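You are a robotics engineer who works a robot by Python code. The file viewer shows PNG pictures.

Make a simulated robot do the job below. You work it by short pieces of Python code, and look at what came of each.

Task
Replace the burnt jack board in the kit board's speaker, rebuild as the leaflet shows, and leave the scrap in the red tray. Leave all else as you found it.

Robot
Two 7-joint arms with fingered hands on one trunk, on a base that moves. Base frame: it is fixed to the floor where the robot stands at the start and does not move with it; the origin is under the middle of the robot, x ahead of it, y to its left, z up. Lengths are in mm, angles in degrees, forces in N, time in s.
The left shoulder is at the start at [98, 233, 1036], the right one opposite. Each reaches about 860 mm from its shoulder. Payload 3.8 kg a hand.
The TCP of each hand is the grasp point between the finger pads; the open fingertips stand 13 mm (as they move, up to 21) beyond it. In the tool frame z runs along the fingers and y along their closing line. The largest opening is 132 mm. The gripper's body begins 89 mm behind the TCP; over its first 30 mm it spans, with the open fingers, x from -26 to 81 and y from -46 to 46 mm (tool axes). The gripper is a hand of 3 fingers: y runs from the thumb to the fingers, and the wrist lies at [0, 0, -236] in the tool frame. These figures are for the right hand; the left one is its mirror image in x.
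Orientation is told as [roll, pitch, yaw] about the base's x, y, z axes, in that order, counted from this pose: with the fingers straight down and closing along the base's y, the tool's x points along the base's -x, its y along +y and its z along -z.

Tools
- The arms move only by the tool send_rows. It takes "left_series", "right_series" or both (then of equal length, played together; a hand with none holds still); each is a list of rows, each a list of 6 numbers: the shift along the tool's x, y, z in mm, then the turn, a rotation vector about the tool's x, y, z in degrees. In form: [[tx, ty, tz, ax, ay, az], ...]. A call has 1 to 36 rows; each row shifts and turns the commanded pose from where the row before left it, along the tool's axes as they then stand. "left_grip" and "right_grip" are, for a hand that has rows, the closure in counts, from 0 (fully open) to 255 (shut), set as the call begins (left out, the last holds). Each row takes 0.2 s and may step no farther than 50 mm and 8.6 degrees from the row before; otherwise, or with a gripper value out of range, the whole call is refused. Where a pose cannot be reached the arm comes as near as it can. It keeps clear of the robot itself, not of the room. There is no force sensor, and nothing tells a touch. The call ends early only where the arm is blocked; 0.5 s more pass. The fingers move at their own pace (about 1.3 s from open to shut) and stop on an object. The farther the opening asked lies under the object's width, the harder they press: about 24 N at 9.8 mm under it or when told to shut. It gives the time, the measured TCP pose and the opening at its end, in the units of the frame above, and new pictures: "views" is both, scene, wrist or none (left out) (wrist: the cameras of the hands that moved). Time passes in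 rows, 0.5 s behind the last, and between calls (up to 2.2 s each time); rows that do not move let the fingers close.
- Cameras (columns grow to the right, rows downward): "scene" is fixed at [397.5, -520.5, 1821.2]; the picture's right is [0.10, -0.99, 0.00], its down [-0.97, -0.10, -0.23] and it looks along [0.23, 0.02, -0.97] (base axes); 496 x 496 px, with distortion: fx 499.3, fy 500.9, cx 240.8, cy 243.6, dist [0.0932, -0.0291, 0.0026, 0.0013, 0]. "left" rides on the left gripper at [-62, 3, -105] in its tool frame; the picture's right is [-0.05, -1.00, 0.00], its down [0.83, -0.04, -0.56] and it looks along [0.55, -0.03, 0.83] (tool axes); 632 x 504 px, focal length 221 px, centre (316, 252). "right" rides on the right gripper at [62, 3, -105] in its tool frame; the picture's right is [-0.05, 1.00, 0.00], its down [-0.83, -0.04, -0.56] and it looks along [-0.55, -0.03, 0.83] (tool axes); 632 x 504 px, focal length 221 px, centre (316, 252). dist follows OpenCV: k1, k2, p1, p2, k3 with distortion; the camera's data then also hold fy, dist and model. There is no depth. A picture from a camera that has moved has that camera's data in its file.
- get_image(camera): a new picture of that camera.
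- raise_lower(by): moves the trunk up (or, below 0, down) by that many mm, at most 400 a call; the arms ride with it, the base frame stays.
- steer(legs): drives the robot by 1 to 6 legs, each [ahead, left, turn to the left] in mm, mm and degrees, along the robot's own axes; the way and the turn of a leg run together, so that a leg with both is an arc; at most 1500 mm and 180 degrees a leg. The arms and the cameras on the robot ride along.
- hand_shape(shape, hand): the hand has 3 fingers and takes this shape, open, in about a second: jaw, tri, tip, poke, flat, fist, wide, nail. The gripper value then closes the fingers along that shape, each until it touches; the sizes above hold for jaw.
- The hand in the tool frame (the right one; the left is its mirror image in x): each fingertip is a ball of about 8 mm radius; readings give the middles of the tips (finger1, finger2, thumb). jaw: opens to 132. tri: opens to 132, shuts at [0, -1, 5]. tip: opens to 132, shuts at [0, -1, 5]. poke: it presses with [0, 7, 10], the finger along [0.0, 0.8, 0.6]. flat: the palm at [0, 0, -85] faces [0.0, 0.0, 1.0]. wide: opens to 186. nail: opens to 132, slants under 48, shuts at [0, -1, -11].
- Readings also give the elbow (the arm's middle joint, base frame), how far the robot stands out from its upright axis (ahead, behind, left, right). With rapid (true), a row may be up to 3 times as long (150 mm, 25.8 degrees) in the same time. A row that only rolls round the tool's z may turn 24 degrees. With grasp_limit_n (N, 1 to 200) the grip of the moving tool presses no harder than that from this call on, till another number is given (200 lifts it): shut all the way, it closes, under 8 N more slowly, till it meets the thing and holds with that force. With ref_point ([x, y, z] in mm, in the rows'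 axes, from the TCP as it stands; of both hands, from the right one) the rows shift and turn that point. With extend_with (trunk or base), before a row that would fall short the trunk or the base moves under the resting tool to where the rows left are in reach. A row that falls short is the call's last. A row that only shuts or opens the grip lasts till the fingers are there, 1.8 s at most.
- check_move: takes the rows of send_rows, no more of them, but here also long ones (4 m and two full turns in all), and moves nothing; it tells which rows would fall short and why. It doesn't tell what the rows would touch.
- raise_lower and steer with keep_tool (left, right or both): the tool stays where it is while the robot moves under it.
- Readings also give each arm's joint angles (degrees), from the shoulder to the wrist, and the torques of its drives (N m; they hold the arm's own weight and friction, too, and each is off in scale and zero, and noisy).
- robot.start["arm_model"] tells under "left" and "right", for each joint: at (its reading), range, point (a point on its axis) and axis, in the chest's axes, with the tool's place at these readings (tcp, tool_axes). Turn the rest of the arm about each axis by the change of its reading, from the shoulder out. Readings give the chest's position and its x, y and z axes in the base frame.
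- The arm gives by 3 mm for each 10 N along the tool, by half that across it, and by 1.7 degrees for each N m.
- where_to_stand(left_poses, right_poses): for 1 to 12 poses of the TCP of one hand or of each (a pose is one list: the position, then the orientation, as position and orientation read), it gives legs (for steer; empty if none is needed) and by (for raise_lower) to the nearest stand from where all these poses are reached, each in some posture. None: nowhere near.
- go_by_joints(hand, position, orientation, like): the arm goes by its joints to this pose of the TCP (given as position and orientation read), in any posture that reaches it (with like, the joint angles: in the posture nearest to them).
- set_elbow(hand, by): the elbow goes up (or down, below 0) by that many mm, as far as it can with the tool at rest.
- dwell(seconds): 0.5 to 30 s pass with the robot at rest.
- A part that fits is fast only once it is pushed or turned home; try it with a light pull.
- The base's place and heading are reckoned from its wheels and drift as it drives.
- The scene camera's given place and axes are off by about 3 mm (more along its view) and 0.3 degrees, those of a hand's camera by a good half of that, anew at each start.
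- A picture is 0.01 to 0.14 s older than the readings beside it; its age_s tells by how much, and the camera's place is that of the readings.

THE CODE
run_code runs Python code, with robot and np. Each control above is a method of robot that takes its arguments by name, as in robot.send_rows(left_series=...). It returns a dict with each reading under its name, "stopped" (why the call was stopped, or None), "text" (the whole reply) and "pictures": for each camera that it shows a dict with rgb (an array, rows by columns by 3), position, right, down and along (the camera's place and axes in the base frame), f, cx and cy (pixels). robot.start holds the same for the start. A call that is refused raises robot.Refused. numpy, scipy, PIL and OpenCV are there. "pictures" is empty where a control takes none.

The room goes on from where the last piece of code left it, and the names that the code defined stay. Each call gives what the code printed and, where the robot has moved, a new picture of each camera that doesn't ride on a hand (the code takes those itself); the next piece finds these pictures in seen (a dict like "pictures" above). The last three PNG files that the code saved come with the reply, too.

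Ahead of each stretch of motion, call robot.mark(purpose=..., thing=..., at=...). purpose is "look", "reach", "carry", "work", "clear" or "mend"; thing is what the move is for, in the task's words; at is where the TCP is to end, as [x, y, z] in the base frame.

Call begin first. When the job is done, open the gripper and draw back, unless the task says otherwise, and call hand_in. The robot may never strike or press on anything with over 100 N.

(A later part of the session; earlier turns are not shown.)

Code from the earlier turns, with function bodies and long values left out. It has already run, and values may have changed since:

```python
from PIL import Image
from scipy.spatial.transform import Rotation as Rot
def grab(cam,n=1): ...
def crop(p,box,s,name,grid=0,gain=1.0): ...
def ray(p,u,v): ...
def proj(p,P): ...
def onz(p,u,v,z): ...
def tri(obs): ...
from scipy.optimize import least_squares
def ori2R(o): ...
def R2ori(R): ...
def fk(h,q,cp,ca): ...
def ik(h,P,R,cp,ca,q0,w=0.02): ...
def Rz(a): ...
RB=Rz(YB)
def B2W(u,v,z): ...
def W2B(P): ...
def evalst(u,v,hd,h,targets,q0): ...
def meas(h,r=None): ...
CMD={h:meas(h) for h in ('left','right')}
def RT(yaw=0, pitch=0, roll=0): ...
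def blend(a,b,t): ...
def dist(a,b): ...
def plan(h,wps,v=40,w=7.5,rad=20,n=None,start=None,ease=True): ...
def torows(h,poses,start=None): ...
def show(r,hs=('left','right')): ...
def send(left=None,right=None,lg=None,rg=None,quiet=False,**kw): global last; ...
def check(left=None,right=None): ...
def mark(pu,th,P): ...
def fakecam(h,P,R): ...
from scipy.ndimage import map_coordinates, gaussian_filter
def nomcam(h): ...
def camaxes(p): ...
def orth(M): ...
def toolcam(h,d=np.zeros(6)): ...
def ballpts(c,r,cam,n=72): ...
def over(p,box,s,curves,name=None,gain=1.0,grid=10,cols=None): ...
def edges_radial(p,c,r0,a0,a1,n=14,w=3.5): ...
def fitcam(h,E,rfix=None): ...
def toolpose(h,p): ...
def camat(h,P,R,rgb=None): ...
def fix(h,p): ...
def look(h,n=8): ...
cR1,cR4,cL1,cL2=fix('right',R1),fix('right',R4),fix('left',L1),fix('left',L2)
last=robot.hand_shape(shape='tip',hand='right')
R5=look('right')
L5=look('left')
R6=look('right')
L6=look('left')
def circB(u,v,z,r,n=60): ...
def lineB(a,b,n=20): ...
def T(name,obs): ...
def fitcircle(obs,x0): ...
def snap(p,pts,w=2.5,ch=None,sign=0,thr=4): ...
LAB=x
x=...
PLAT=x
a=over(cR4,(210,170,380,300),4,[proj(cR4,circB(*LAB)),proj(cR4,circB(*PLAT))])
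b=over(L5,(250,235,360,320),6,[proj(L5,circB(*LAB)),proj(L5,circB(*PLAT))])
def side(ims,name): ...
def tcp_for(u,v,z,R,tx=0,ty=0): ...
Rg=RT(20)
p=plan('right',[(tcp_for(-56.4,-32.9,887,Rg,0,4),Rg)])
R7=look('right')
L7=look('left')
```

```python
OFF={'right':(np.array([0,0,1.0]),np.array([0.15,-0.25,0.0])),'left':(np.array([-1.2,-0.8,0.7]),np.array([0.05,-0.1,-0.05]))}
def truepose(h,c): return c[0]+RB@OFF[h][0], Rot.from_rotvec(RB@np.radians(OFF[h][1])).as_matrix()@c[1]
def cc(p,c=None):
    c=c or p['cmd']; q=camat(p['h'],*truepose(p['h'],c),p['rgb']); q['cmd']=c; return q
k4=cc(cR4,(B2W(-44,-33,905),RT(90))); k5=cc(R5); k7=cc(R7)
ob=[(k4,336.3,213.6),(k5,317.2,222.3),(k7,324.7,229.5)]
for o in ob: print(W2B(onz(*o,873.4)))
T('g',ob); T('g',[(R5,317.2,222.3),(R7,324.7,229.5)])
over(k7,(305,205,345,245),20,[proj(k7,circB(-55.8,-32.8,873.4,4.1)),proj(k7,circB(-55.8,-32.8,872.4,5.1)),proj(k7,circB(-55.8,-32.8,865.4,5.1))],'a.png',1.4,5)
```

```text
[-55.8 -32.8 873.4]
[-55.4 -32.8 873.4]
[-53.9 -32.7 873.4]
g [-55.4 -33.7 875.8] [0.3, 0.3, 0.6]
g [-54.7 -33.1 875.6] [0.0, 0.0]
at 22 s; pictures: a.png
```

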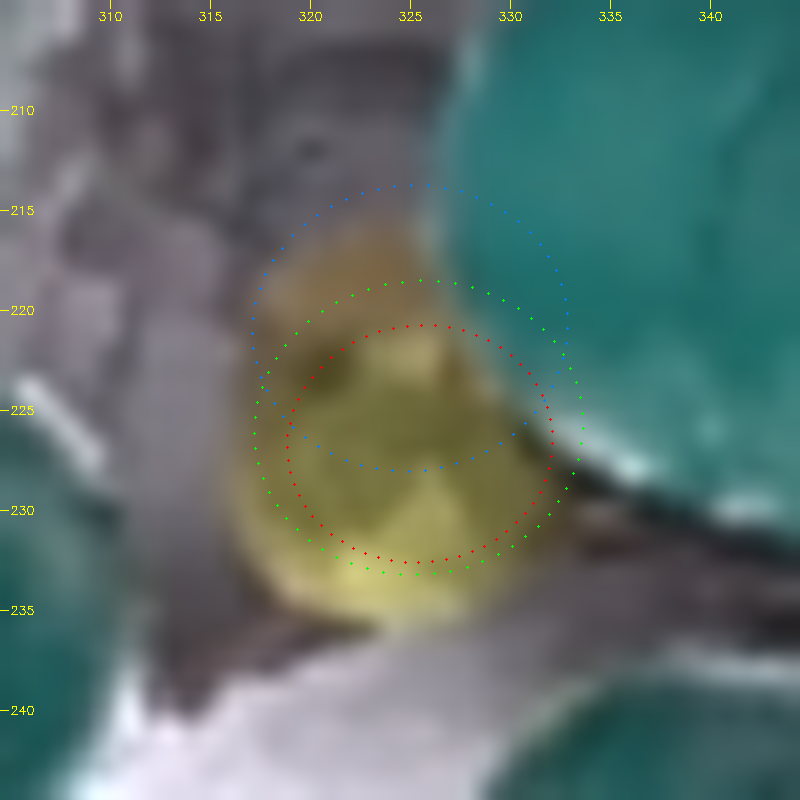

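```python
g=W2B(onz(k7,324.7,229.5,875.2)); print(g)
def cmdfor(h,u,v,z,R,tx=0,ty=0):
    return (B2W(u,v,z)-R@np.array([tx,ty,0.])-RB@OFF[h][0],R)
A_gold=cmdfor('right',g[0],g[1],875.6,Rg,0,4)
send(right=plan('right',[A_gold],v=5))
def lk(h,n=8): return cc(look(h,n))
k8=lk('right'); l8=lk('left')
side([crop(k8,(295,205,355,265),12,None,5,1.3), crop(l8,(255,255,335,335),9,None,10)],'a.png')
```

```text
[-54.8 -33.  875.2]
right B [-53.2 -36.4 876. ] err [0.2 0.4 1.4] [ 0.2 -0.2  0.2] open 9.1 q [-41.3, 140.2, 89.7, 127.0, -69.9, 81.3, 150.1] elbow [-130.3 -326.5 1145.1]
right settled B [-53.8 -36.3 875.5] minus cmd [-0.4  0.5  0.9] [0.19, -0.21, 0.11]
left settled B [-21.4 188.4 920.1] minus cmd [-1.4 -1.6  0.1] [0.02, -0.15, -0.12]
at 23 s; pictures: scene, a.png
```

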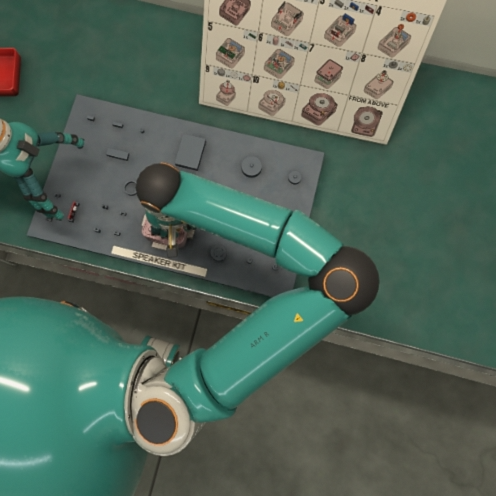

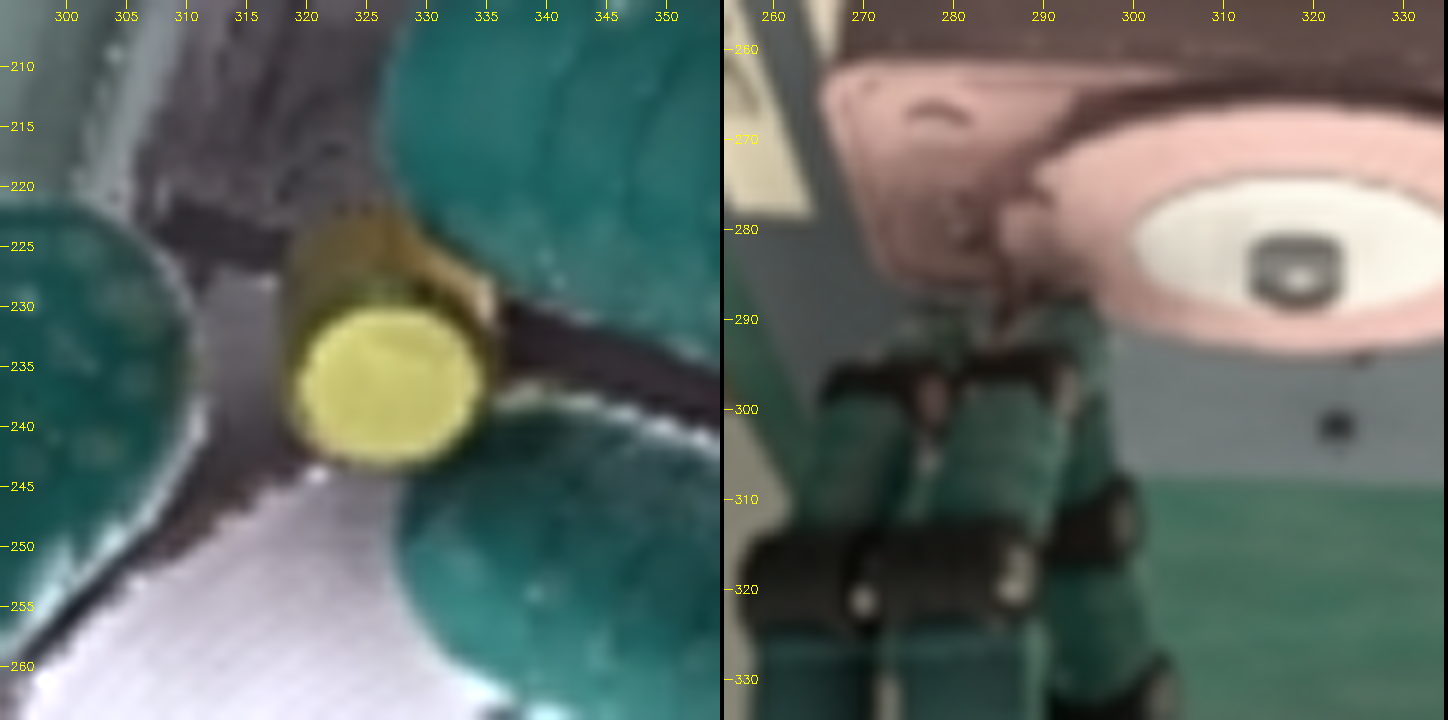

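```python
def intool(p,X): return p['R'].T@(X-p['P'])
X=onz(k8,326.6,236.7,875.2); print(W2B(X),intool(k8,X))
T('g',[(k4,336.3,213.6),(k5,317.2,222.3),(k7,324.7,229.5),(k8,326.6,236.7)])
mark('work','gold cap of the tonearm',A_gold[0])
send(right=[CMD['right']],rg=255,grasp_limit_n=8); print(last['right_fingertips'])
k9=lk('right'); l9=lk('left')
side([crop(k9,(295,205,355,265),12,None,5,1.3), crop(k9,(250,170,430,290),5,None,10)],'a.png')
```

```text
[-55.3 -33.3 875.2] [0.6 4.  0.4]
g [-55.4 -33.5 875.6] [0.4, 0.3, 0.5, 0.2]
right B [-53.  -36.6 876.5] err [0.3 0.2 1.9] [ 0.2 -0.2  0.2] open 0.0 q [-41.2, 140.2, 89.7, 127.0, -69.8, 81.3, 150.1] elbow [-130.3 -326.5 1145.1]
[[11.8, 9.6, 4.8], [-12.2, 6.9, 6.2], [-0.1, -9.5, 4.9]]
right settled B [-53.7 -36.5 876. ] minus cmd [-0.3  0.3  1.4] [0.19, -0.23, 0.1]
left settled B [-21.4 188.4 920.1] minus cmd [-1.4 -1.6  0.1] [0.02, -0.15, -0.12]
at 24 s; pictures: scene, a.png
```

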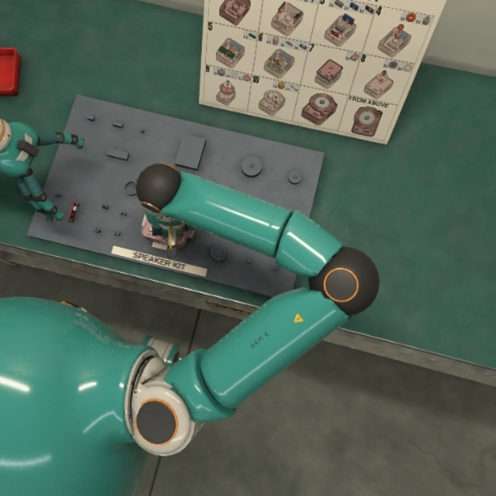

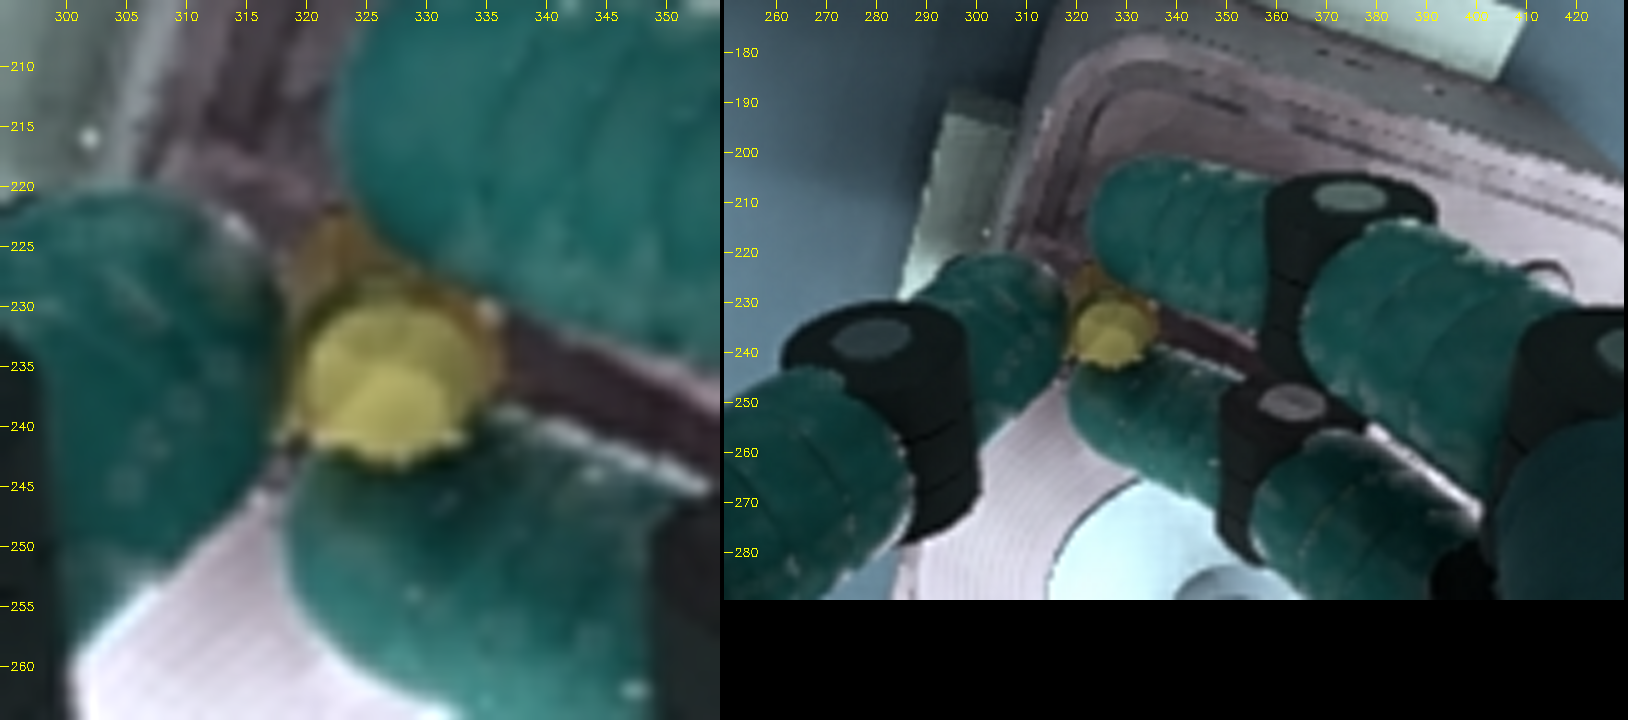

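```python
def up(h,dz,du=0,dv=0): return (CMD[h][0]+RB@np.array([du,dv,dz]),CMD[h][1])
mark('work','gold cap of the tonearm',up('right',6)[0])
send(right=plan('right',[up('right',6)],v=1.5,ease=False)); print(last['right_fingertips'])
k10=lk('right'); l10=lk('left')
side([crop(k10,(295,205,355,265),12,None,5,1.3), crop(l10,(255,225,360,330),7,None,10)],'a.png')
d=np.abs(l10['rgb'].astype(int)-l9['rgb'].astype(int)).astype(np.uint8); crop(d,(255,225,360,330),4,'b.png',10,3)
```

```text
right B [-53.3 -36.1 881.2] err [0.1 0.7 0.6] [ 0.2 -0.2  0.2] open 0.0 q [-40.5, 140.1, 90.0, 126.6, -68.9, 81.9, 149.9] elbow [-131.6 -325.4 1148.7]
[[11.6, 2.0, 2.8], [-11.1, 1.6, 5.0], [0.0, -6.7, 3.3]]
right settled B [-53.3 -36.5 882.7] minus cmd [0.1 0.3 2.1] [0.21, -0.33, 0.12]
left settled B [-21.5 188.5 919.5] minus cmd [-1.5 -1.5 -0.5] [0.07, -0.14, -0.01]
at 25 s; pictures: scene, a.png, b.png
```

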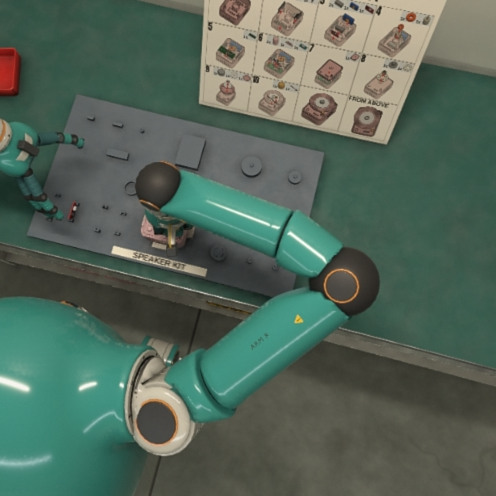

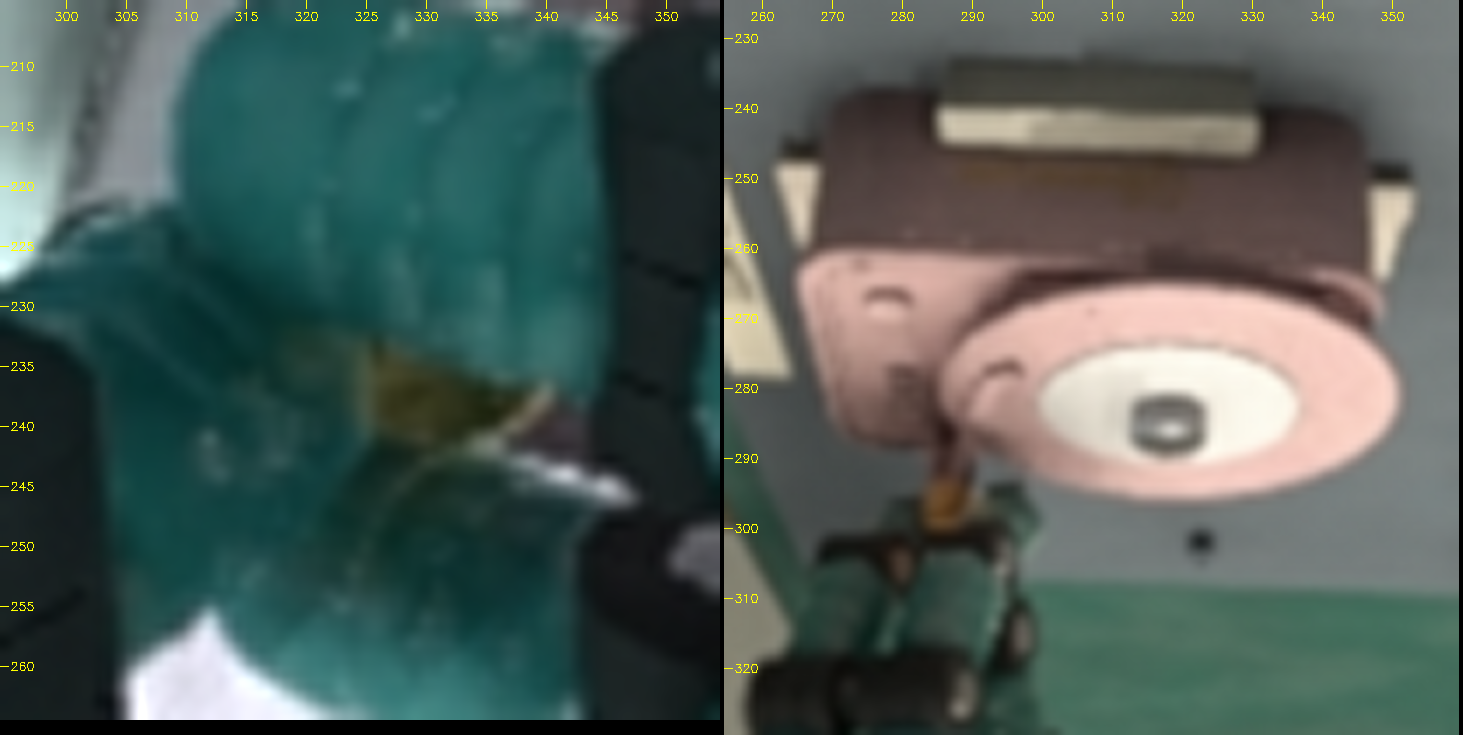

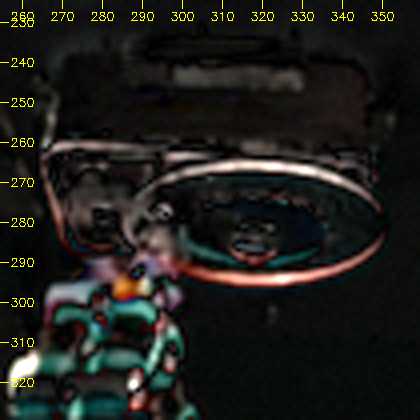

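```python
mark('mend','speaker',up('right',-5)[0])
send(right=plan('right',[up('right',-5)],v=2,ease=False),quiet=True)
send(right=[CMD['right']],rg=222,quiet=True); print(last['right_fingertips'])
k11=lk('right'); l11=lk('left')
side([crop(k11,(285,195,365,275),9,None,5,1.3), crop(l11,(255,225,360,330),7,None,10)],'a.png')
d=np.abs(l11['rgb'].astype(int)-L5['rgb'].astype(int)).astype(np.uint8); crop(d,(255,225,360,330),4,'b.png',10,3)
```

```text
[[11.5, 17.5, 6.6], [-12.2, 16.3, 5.6], [-0.4, -18.1, 4.1]]
right settled B [-53.6 -36.2 875.5] minus cmd [-0.2  0.6 -0.1] [0.19, -0.28, 0.15]
left settled B [-21.6 188.5 919.5] minus cmd [-1.6 -1.5 -0.5] [0.06, -0.14, -0.0]
at 28 s; pictures: scene, a.png, b.png
```

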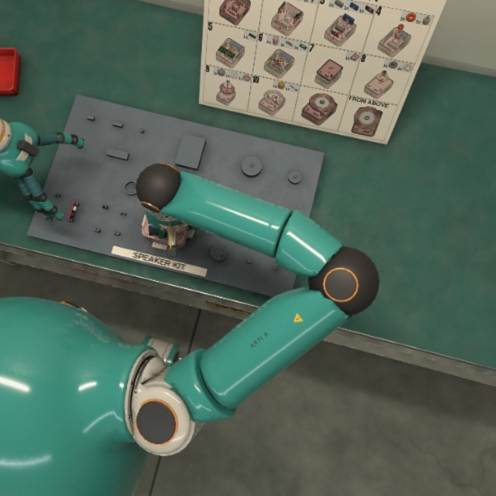

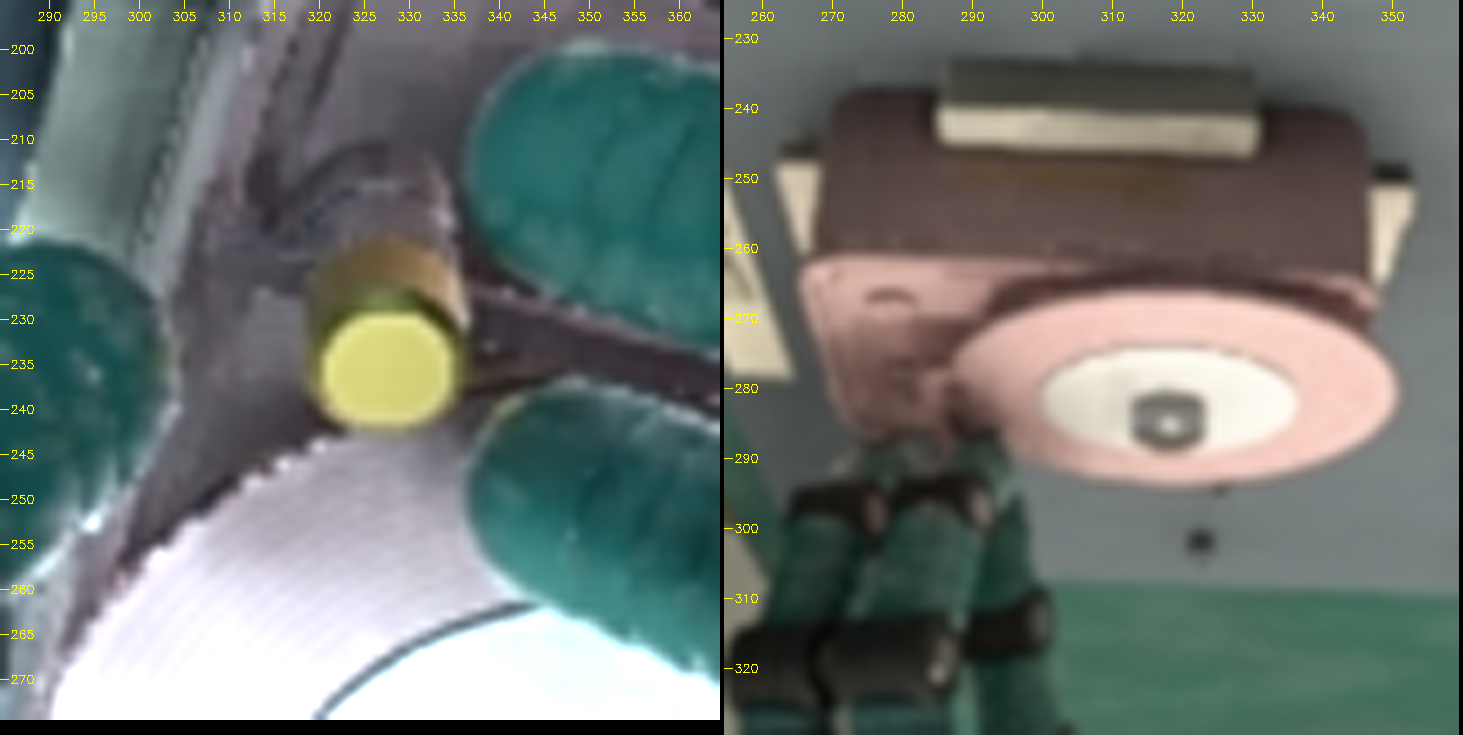

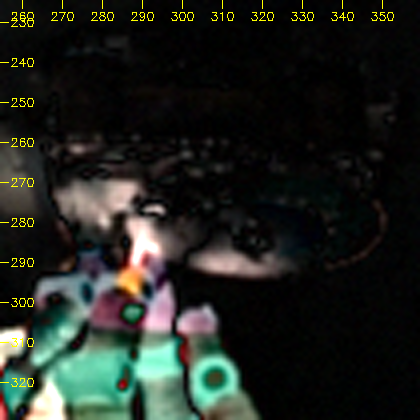

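```python
def rrect(u0,u1,v0,v1,r,z,n=10,ang=0):
    pts=[]
    for (cu,cv,a0) in ((u1-r,v1-r,0),(u0+r,v1-r,90),(u0+r,v0+r,180),(u1-r,v0+r,270)):
        arc=[(cu+r*np.cos(a),cv+r*np.sin(a)) for a in np.radians(np.linspace(a0,a0+90,7))]
        if pts: pts+=[tuple(np.array(pts[-1])*(1-t)+np.array(arc[0])*t) for t in np.linspace(0,1,n)[1:-1]]
        pts+=arc
    pts+=[tuple(np.array(pts[-1])*(1-t)+np.array(pts[0])*t) for t in np.linspace(0,1,n)[1:-1]]
    c=np.array([(u0+u1)/2,(v0+v1)/2]); M=Rz(ang)[:2,:2]
    return np.array([B2W(*(c+M@(np.array(p)-c)),z) for p in pts])
kL=cc(l11)
T('fenceR outer front',[(k4,333.5,161.3),(cL1,*proj(cL1,B2W(-50,-58,812))[0])])
T('label strip RF',[(k4,428,84.3),(cL1,429.5,223.5),(cR1,440.5,167)])
T('fenceL outer front top',[(kL,285,240),(cL1,332.3,170.5)]);T('fenceL outer back top',[(kL,331,241.3),(cL1,338,115.3)])
T('lid block corner',[(k4,93,207),(cR1,*proj(cR1,B2W(160,-30,815))[0])])
for uv in [(259,165.5),(333.5,161.3),(333.5,174),(261.3,179)]: print(W2B(onz(k4,*uv,814)))
curves=lambda p:[proj(p,rrect(-81,31,-47,35,11,851)),proj(p,rrect(-81,31,-47,35,11,803))]
side([over(k4,(210,150,380,290),4,curves(k4)),over(L5,(255,225,360,300),7,curves(L5))],'a.png')
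over(cL1,(325,65,455,215),5,curves(cL1),'b.png')
```

```text
fenceR outer front [-53.5 -55.7 815.7] [4.3, 4.3]
label strip RF [-127.1 -104.9  811.9] [1.4, 1.1, 0.7]
fenceL outer front top [-56.5  50.6 825.2] [0.0, 0.0]
fenceL outer back top [  3.5  50.6 824. ] [0.5, 0.5]
lid block corner [173.7 -22.7 807.9] [3.7, 3.7]
[  6.3 -54.1 814. ]
[-57.8 -54.4 814. ]
[-57.8 -43.8 814. ]
[  6.4 -42.6 814. ]
at 28 s; pictures: a.png, b.png
```

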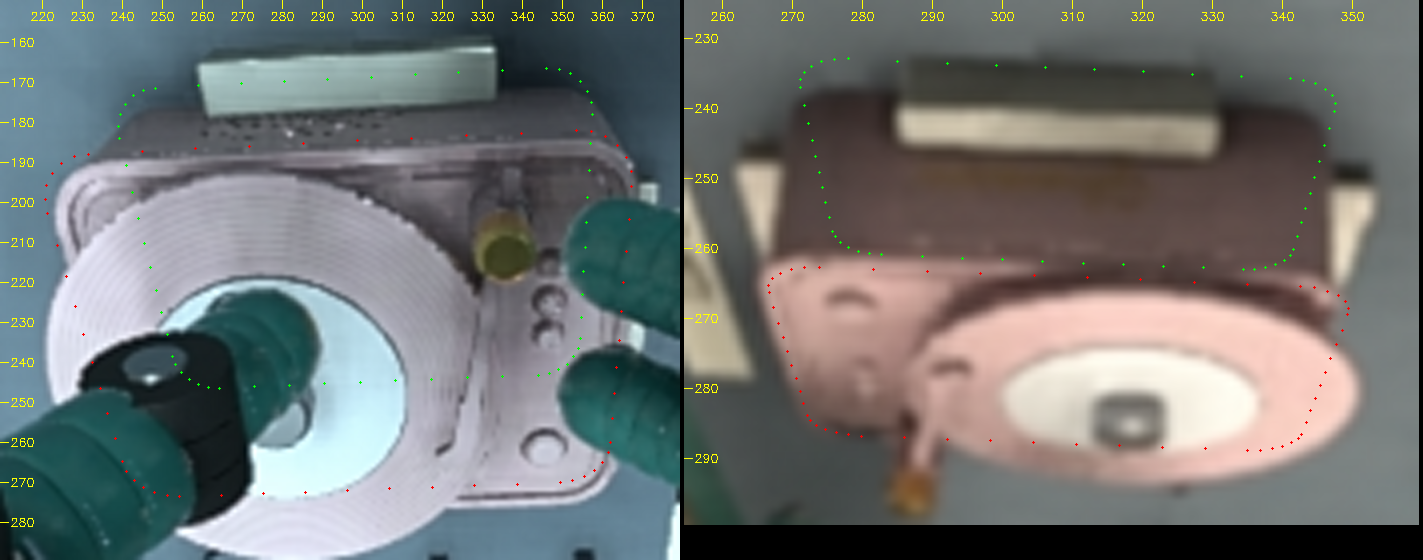

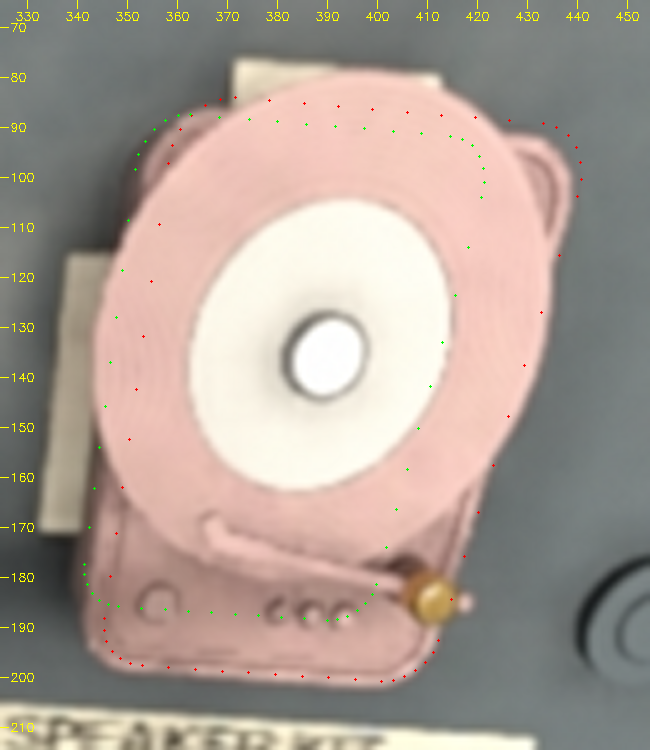

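```python
T('RB',[(k4,406,85.7),(cL2,264.3,278.5),(cL1,432,212),(cR1,441,179.5)])
T('RF',[(k4,428,84.3),(cL2,255.7,278),(cL1,429.5,223.3),(cR1,444,167)])
T('LB',[(k4,376.3,289.5),(k5,368.5,297),(cL2,238.5,205.7),(cL1,296,203.7),(cR1,585.5,174.5)])
T('LF',[(k5,382.5,296.7),(cL2,223.5,205.3),(cL1,295.3,215),(cR1,591,162)])
for uv in [(259,165.5),(333.5,161.3),(333.5,174),(261.3,179)]: print('fenceR',W2B(onz(k4,*uv,824)))
for uv in [(285,240),(331,241.3),(285.3,245),(330.7,246.7),(261.7,247.3),(353.5,251.3)]: print('fenceL',W2B(onz(cL2,*uv,824)))
for uv in [(285.5,232.7),(330,234.3)]: print('fenceL bottom',W2B(onz(cL2,*uv,812)))
for uv in [(371.3,76.3),(412.7,79.7)]: print('fenceB',W2B(onz(cL1,*uv,824)))
curves=lambda p:[proj(p,rrect(-81.5,29,-45,39.5,11,852)),proj(p,rrect(-81.5,29,-45,39.5,11,812))]
side([over(k4,(210,150,380,290),4,curves(k4)),over(L5,(255,225,360,300),7,curves(L5))],'a.png')
over(k8,(270,140,460,260),7,curves(k8),'b.png')
```

```text
RB [-109.4 -102.3  813.5] [1.5, 0.9, 1.4, 1.8]
RF [-126.3 -103.2  813.6] [0.3, 1.4, 1.6, 2.3]
LB [-109.4   98.   814. ] [1.0, 1.3, 2.0, 1.9, 4.0]
LF [-126.2   98.   813.9] [0.9, 1.6, 0.8, 2.2]
fenceR [  3.7 -56.2 824. ]
fenceR [-57.2 -56.4 824. ]
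fenceR [-57.1 -46.4 824. ]
fenceR [  3.8 -45.3 824. ]
fenceL [-57.   48.6 824. ]
fenceL [  3.7  50.3 824. ]
fenceL [-57.5  36.4 824. ]
fenceL [  4.7  37.2 824. ]
fenceL [-91.   27.9 824. ]
fenceL [ 38.   27.8 824. ]
fenceL bottom [-57.5  48.4 812. ]
fenceL bottom [  2.6  49.4 812. ]
fenceB [ 39.4  20.3 824. ]
fenceB [ 39.5 -23.3 824. ]
at 28 s; pictures: a.png, b.png
```

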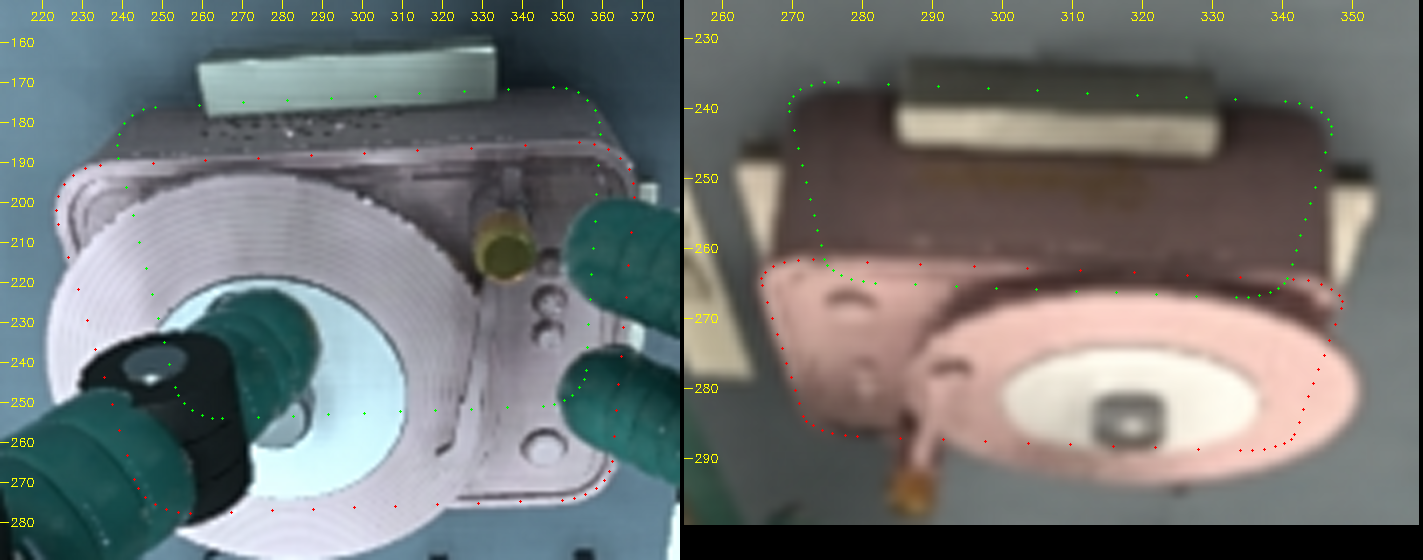

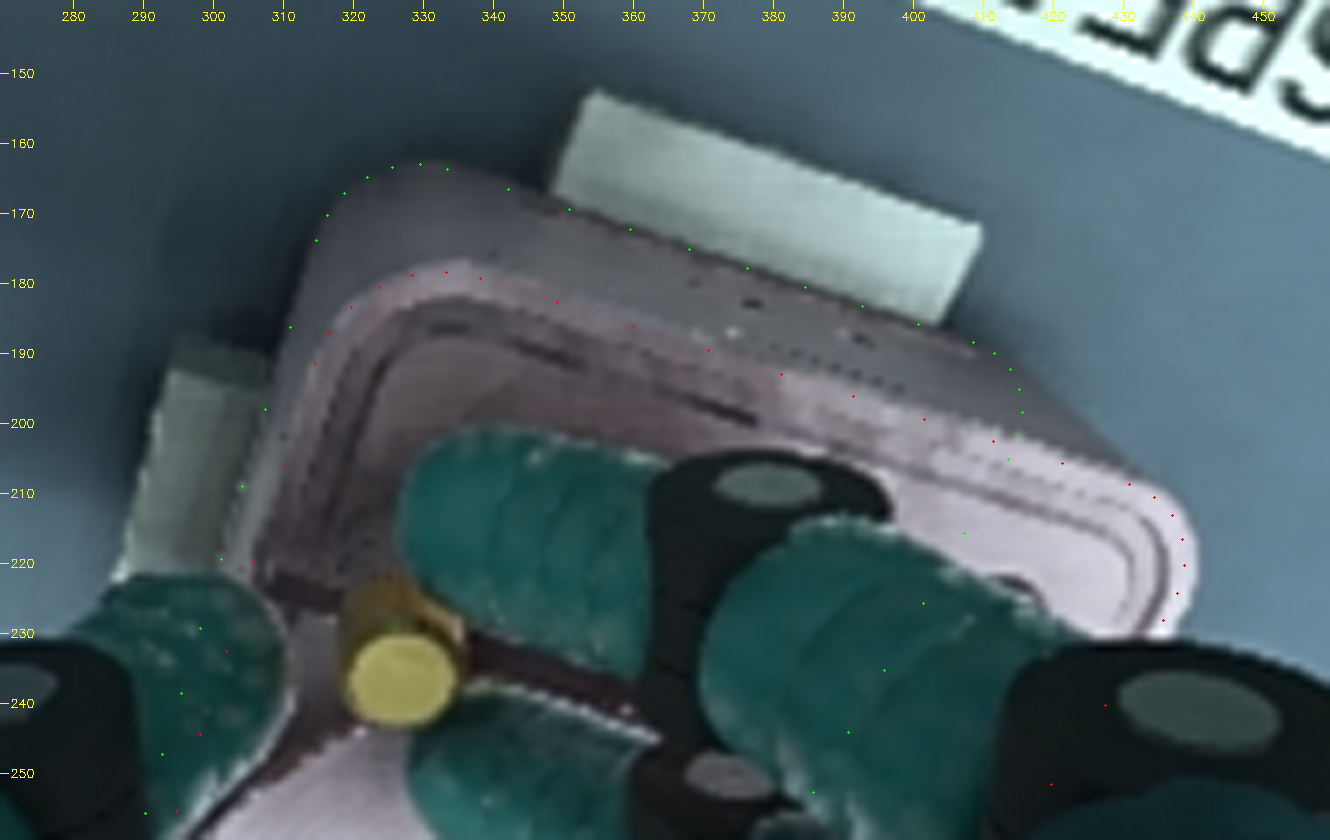

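```python
RH=RT(-90,0,-70); zh=RH[:,2]
HOLD=cmdfor('left',-26.5,24.4+4.3*0.94,832.6+4.3*0.34,RH)
pre=(HOLD[0]-zh*60,RH)
pl=plan('left',[(B2W(-22,195,930),RT(0,0,-42)),pre],rad=40,w=8)
Rg=RT(15)
pr=plan('right',[up('right',10),cmdfor('right',-55.3,-33.3,888,Rg,6.2,0)],v=4,rad=4)
check(left=pl,right=pr)
cp,ca=np.array(last['chest position']),last['chest axes']
q=np.array(last['left_joint angles'])
for P,R in pl[2::3]+[pl[-1],HOLD]:
    q,e=ik('left',P,R,cp,ca,q,0.3); print(q,round(e,1),W2B(fk('left',q,cp,ca)[2][3]))
```

```text
25 every row is in reach
left fingertips at the last pose, as now bent (base frame): [[746.0, -273.0, 865.0], [748.0, -265.0, 842.0], [600.0, -246.0, 854.0]]
right fingertips at the last pose, as now bent (base frame): [[621.0, -351.0, 881.0], [645.0, -348.0, 882.0], [637.0, -384.0, 883.0]]
[115.8  79.7 -61.6 130.1 -68.7  67.2  59.2] 0.7 [-116.8  586.3 1093.2]
[111.   82.9 -58.  132.  -68.5  62.8  34.4] 1.0 [-131.7  600.5 1084.8]
[105.6  85.1 -54.3 132.7 -67.   58.6   8.1] 1.2 [-143.8  611.4 1075. ]
[ 99.7  85.7 -51.1 133.6 -67.1  53.6 -17.1] 1.2 [-150.2  617.7 1062.3]
[ 93.4  84.6 -49.4 135.4 -71.2  46.4 -39.5] 1.1 [-150.7  620.  1043.7]
[ 86.6  81.1 -50.1 137.3 -80.7  36.6 -59. ] 0.9 [-145.4  617.1 1013.7]
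[ 80.1  75.1 -51.2 135.4 -84.9  29.5 -84.9] 1.7 [-137.1  607.1  973.5]
[  73.5   66.8  -49.   130.3  -79.9   29.  -116.9] 2.7 [-131.8  588.7  923.2]
[  72.4   65.6  -48.2  129.1  -77.7   29.8 -122.3] 0.5 [-132.4  586.   915.3]
[  75.7   54.8  -53.7  124.9  -93.    29.7 -111.4] 1.8 [-103.1  539.   884.2]
at 28 s; pictures: scene
```

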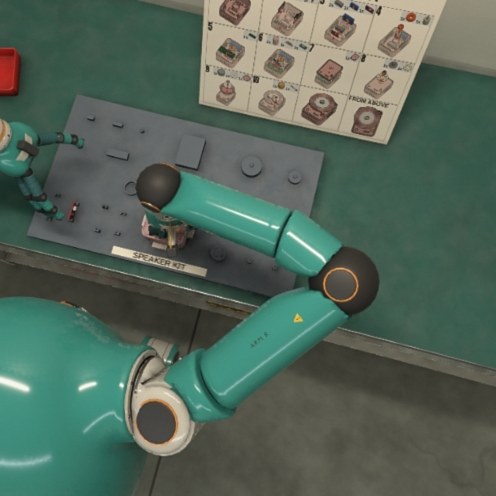

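```python
mark('reach','speaker shell, to hold it down',HOLD[0])
send(left=pl,right=pr,rg=226)
k12=lk('right'); l12=lk('left')
crop(l12,(120,130,520,430),3.5,'l.png',20); crop(k12,(260,170,440,290),6,'r.png',10)
```

```text
left B [-25.8  86.1 855.3] err [-0.5  0.5  1.4] [-0.1 -0.  -0.2] open 131.9 q [72.6, 66.0, -48.6, 129.1, -76.4, 29.3, -123.8] elbow [-131.7  589.   918.6]
right B [-48.  -31.3 887.2] err [1.3 0.4 0.2] [ 0.1 -0.2  0. ] open 15.1 q [-38.9, 141.2, 89.0, 125.2, -68.0, 81.8, 154.5] elbow [-129.3 -319.4 1154.2]
right settled B [-48.3 -32.2 887.8] minus cmd [ 1.  -0.5  0.8] [0.21, -0.3, 0.13]
left settled B [-26.7  85.3 854.3] minus cmd [-1.4 -0.4  0.4] [-0.07, 0.0, -0.21]
at 33 s; pictures: scene, l.png, r.png
```

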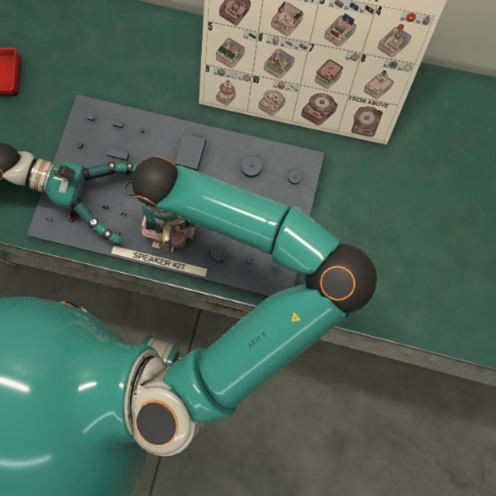

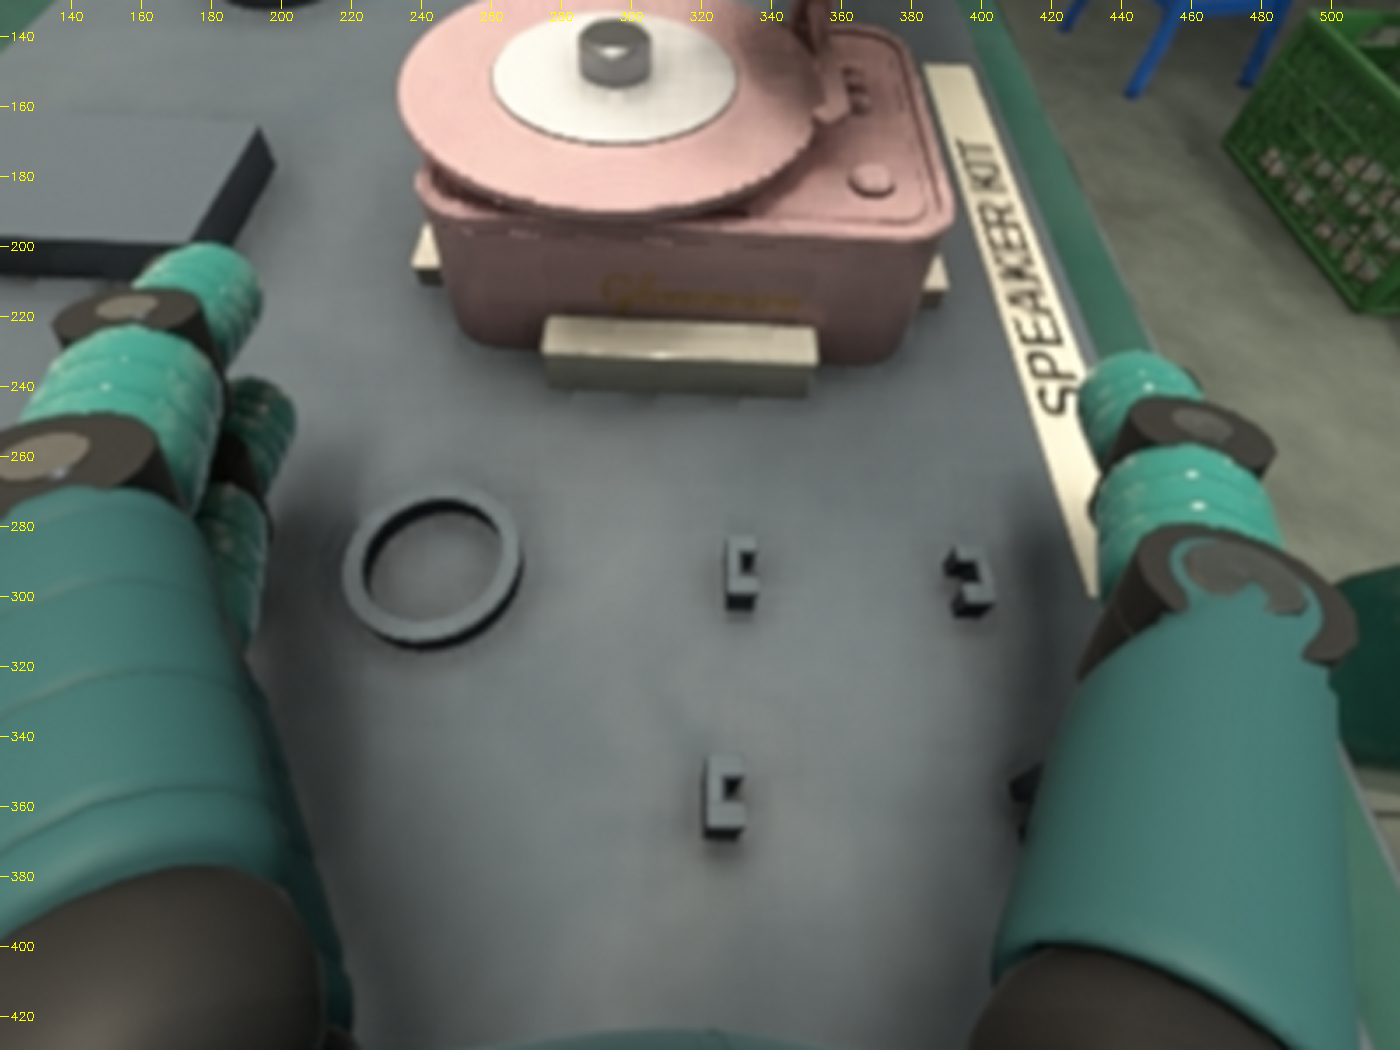

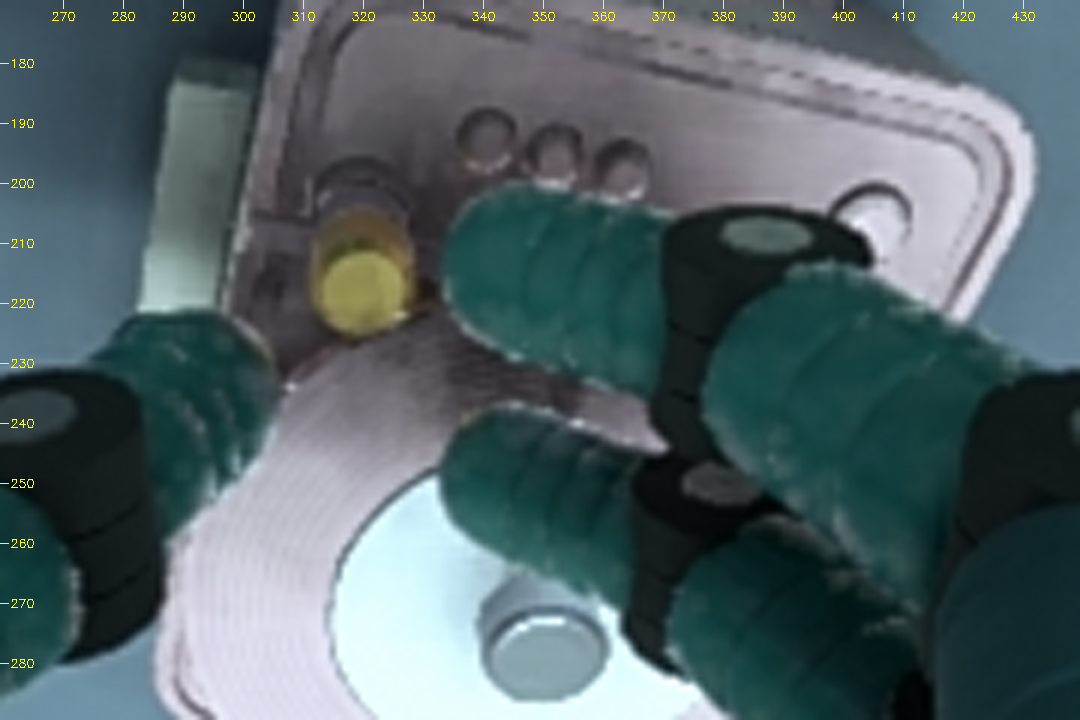

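```python
def boxB(u0,u1,v0,v1,z,n=12): return np.vstack([lineB((u0,v0,z),(u1,v0,z),n),lineB((u1,v0,z),(u1,v1,z),n),lineB((u1,v1,z),(u0,v1,z),n),lineB((u0,v1,z),(u0,v0,z),n)])
p=l12
over(p,(220,90,410,250),7,[proj(p,rrect(-82,29,-45.5,39.5,11,852)),proj(p,rrect(-82,29,-45.5,39.5,11,812.5)),proj(p,np.vstack([boxB(29.5,39.5,-24,19,824.5),boxB(-92.5,-82.5,-24,19,824.5),boxB(-57,4,40,50,824.5)])),proj(p,circB(-10,0.7,861,45.7))],'l.png',1.2)
T('cap',[(k12,350.3,279),(l12,295.3,141.5),(k4,279,255.5)])
```

```text
cap [-10.    2.2 869.1] [1.3, 0.7, 1.0]
at 33 s; pictures: l.png
```

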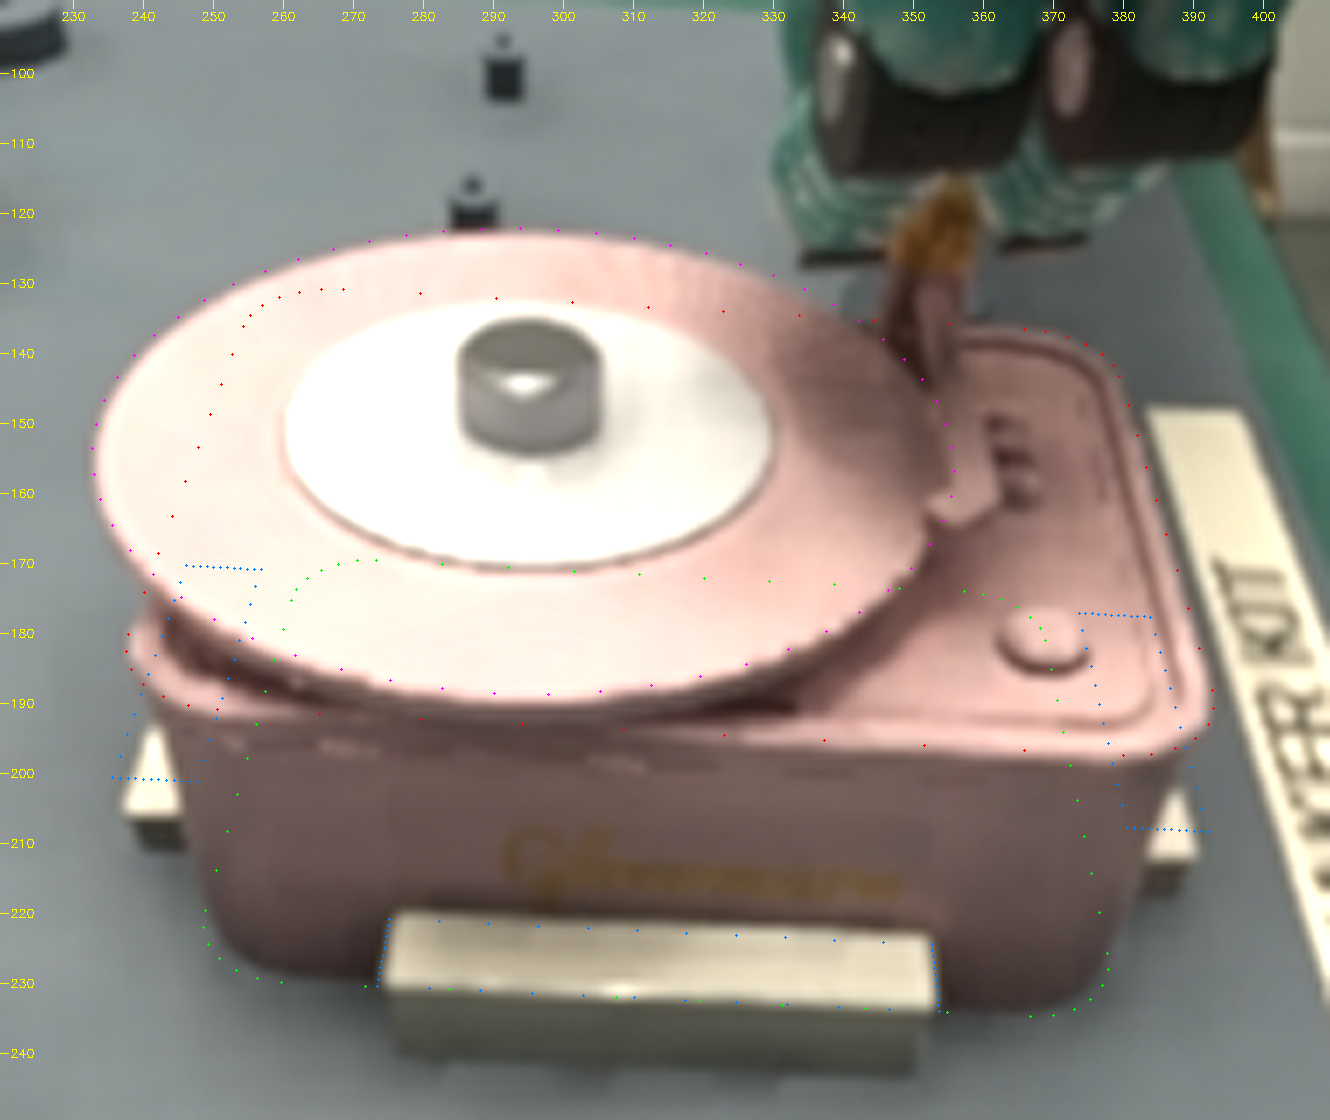

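```python
PIV=np.array([-55.3,-33.3])
for nm,pp,uvs in (('now',l12,[(354,137),(356,148),(358,158),(353,162)]),('orig',k5,[(314.5,236),(312.7,250),(311,263),(305,273.5)]),('origL1',cL1,[(398,180.5),(385,177.3),(370,173),(366.5,168)])):
    for uv in uvs:
        q=W2B(onz(pp,*uv,866.5))[:2]; d=q-PIV; print(nm,q,round(np.hypot(*d),1),round(np.degrees(np.arctan2(d[1],d[0])),1))
HOLD=cmdfor('left',-26.5,24.0+4.3*0.94,834.0+4.3*0.34,RH)
def cnt(o): return int(round(255-o*255/132))
Rf=RT(12)
def fork(ang,z,r=33,yf=58,du=0): 
    q=PIV+r*np.array([np.cos(np.radians(ang)),np.sin(np.radians(ang))]); return cmdfor('right',q[0]+du,q[1],z,Rf,0,yf)
pl=plan('left',[HOLD],v=12); pr=plan('right',[up('right',6),fork(88,893)],v=12,rad=5)
check(left=pl,right=pr)
mark('reach','speaker shell, to hold it down',HOLD[0])
send(left=pl,right=pr,rg=cnt(101),grasp_limit_n=200); print(last['right_fingertips'])
mark('work','speaker shell, held down',HOLD[0])
send(left=[CMD['left']],lg=255); print(last['left_fingertips'])
k13=lk('right'); l13=lk('left')
crop(l13,(130,80,500,330),4,'l.png',20); crop(k13,(260,130,520,330),5,'r.png',10)
```

```text
now [-54.6 -13.2] 20.1 88.1
now [-54.7   3. ] 36.3 89.1
now [-55.   16.3] 49.6 89.6
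now [-51.   21.6] 55.1 85.5
orig [-52.8 -18.9] 14.6 80.3
orig [-50.9  -7.3] 26.4 80.4
orig [-48.9   4.5] 38.3 80.4
orig [-43.6  14.5] 49.2 76.2
origL1 [-52.8 -19.8] 13.7 79.3
origL1 [-50.3  -4.6] 29.2 80.1
origL1 [-46.8  12.9] 46.9 79.6
origL1 [-41.9  17.7] 52.7 75.2
7 every row is in reach
left fingertips at the last pose, as now bent (base frame): [[738.0, -329.0, 846.0], [739.0, -321.0, 823.0], [591.0, -302.0, 835.0]]
right fingertips at the last pose, as now bent (base frame): [[625.0, -378.0, 887.0], [649.0, -377.0, 887.0], [639.0, -410.0, 888.0]]
left B [-24.7  27.8 837.4] err [ 0.6 -1.1  2.6] [-0.  -0.  -0.1] open 131.9 q [77.5, 55.8, -56.2, 125.1, -93.1, 27.5, -110.4] elbow [-99.5 540.5 896.3]
right B [-42.1 -56.9 892.7] err [0.  0.1 0.7] [ 0.2  0.1 -0.2] open 100.1 q [-40.6, 137.1, 89.9, 124.4, -68.0, 83.8, 153.2] elbow [-146.1 -336.7 1151.2]
[[11.3, 58.3, 6.3], [-11.8, 59.4, 4.4], [0.3, -59.0, 4.7]]
left B [-24.7  28.  837.5] err [ 0.6 -0.9  2.7] [-0.  -0.  -0.1] open 105.9 q [77.5, 55.8, -56.2, 125.2, -93.2, 27.6, -110.3] elbow [-98.7 541.3 899.5]
[[-12.0, 60.0, 6.2], [12.1, 60.2, 5.9], [0.1, -61.4, 4.6]]
right settled B [-42.1 -55.1 892.8] minus cmd [-0.   2.   0.8] [0.29, 0.03, -0.13]
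left settled B [-25.5  29.6 835.1] minus cmd [-0.2  0.7  0.3] [-0.04, -0.09, -0.04]
at 37 s; pictures: scene, l.png, r.png
```

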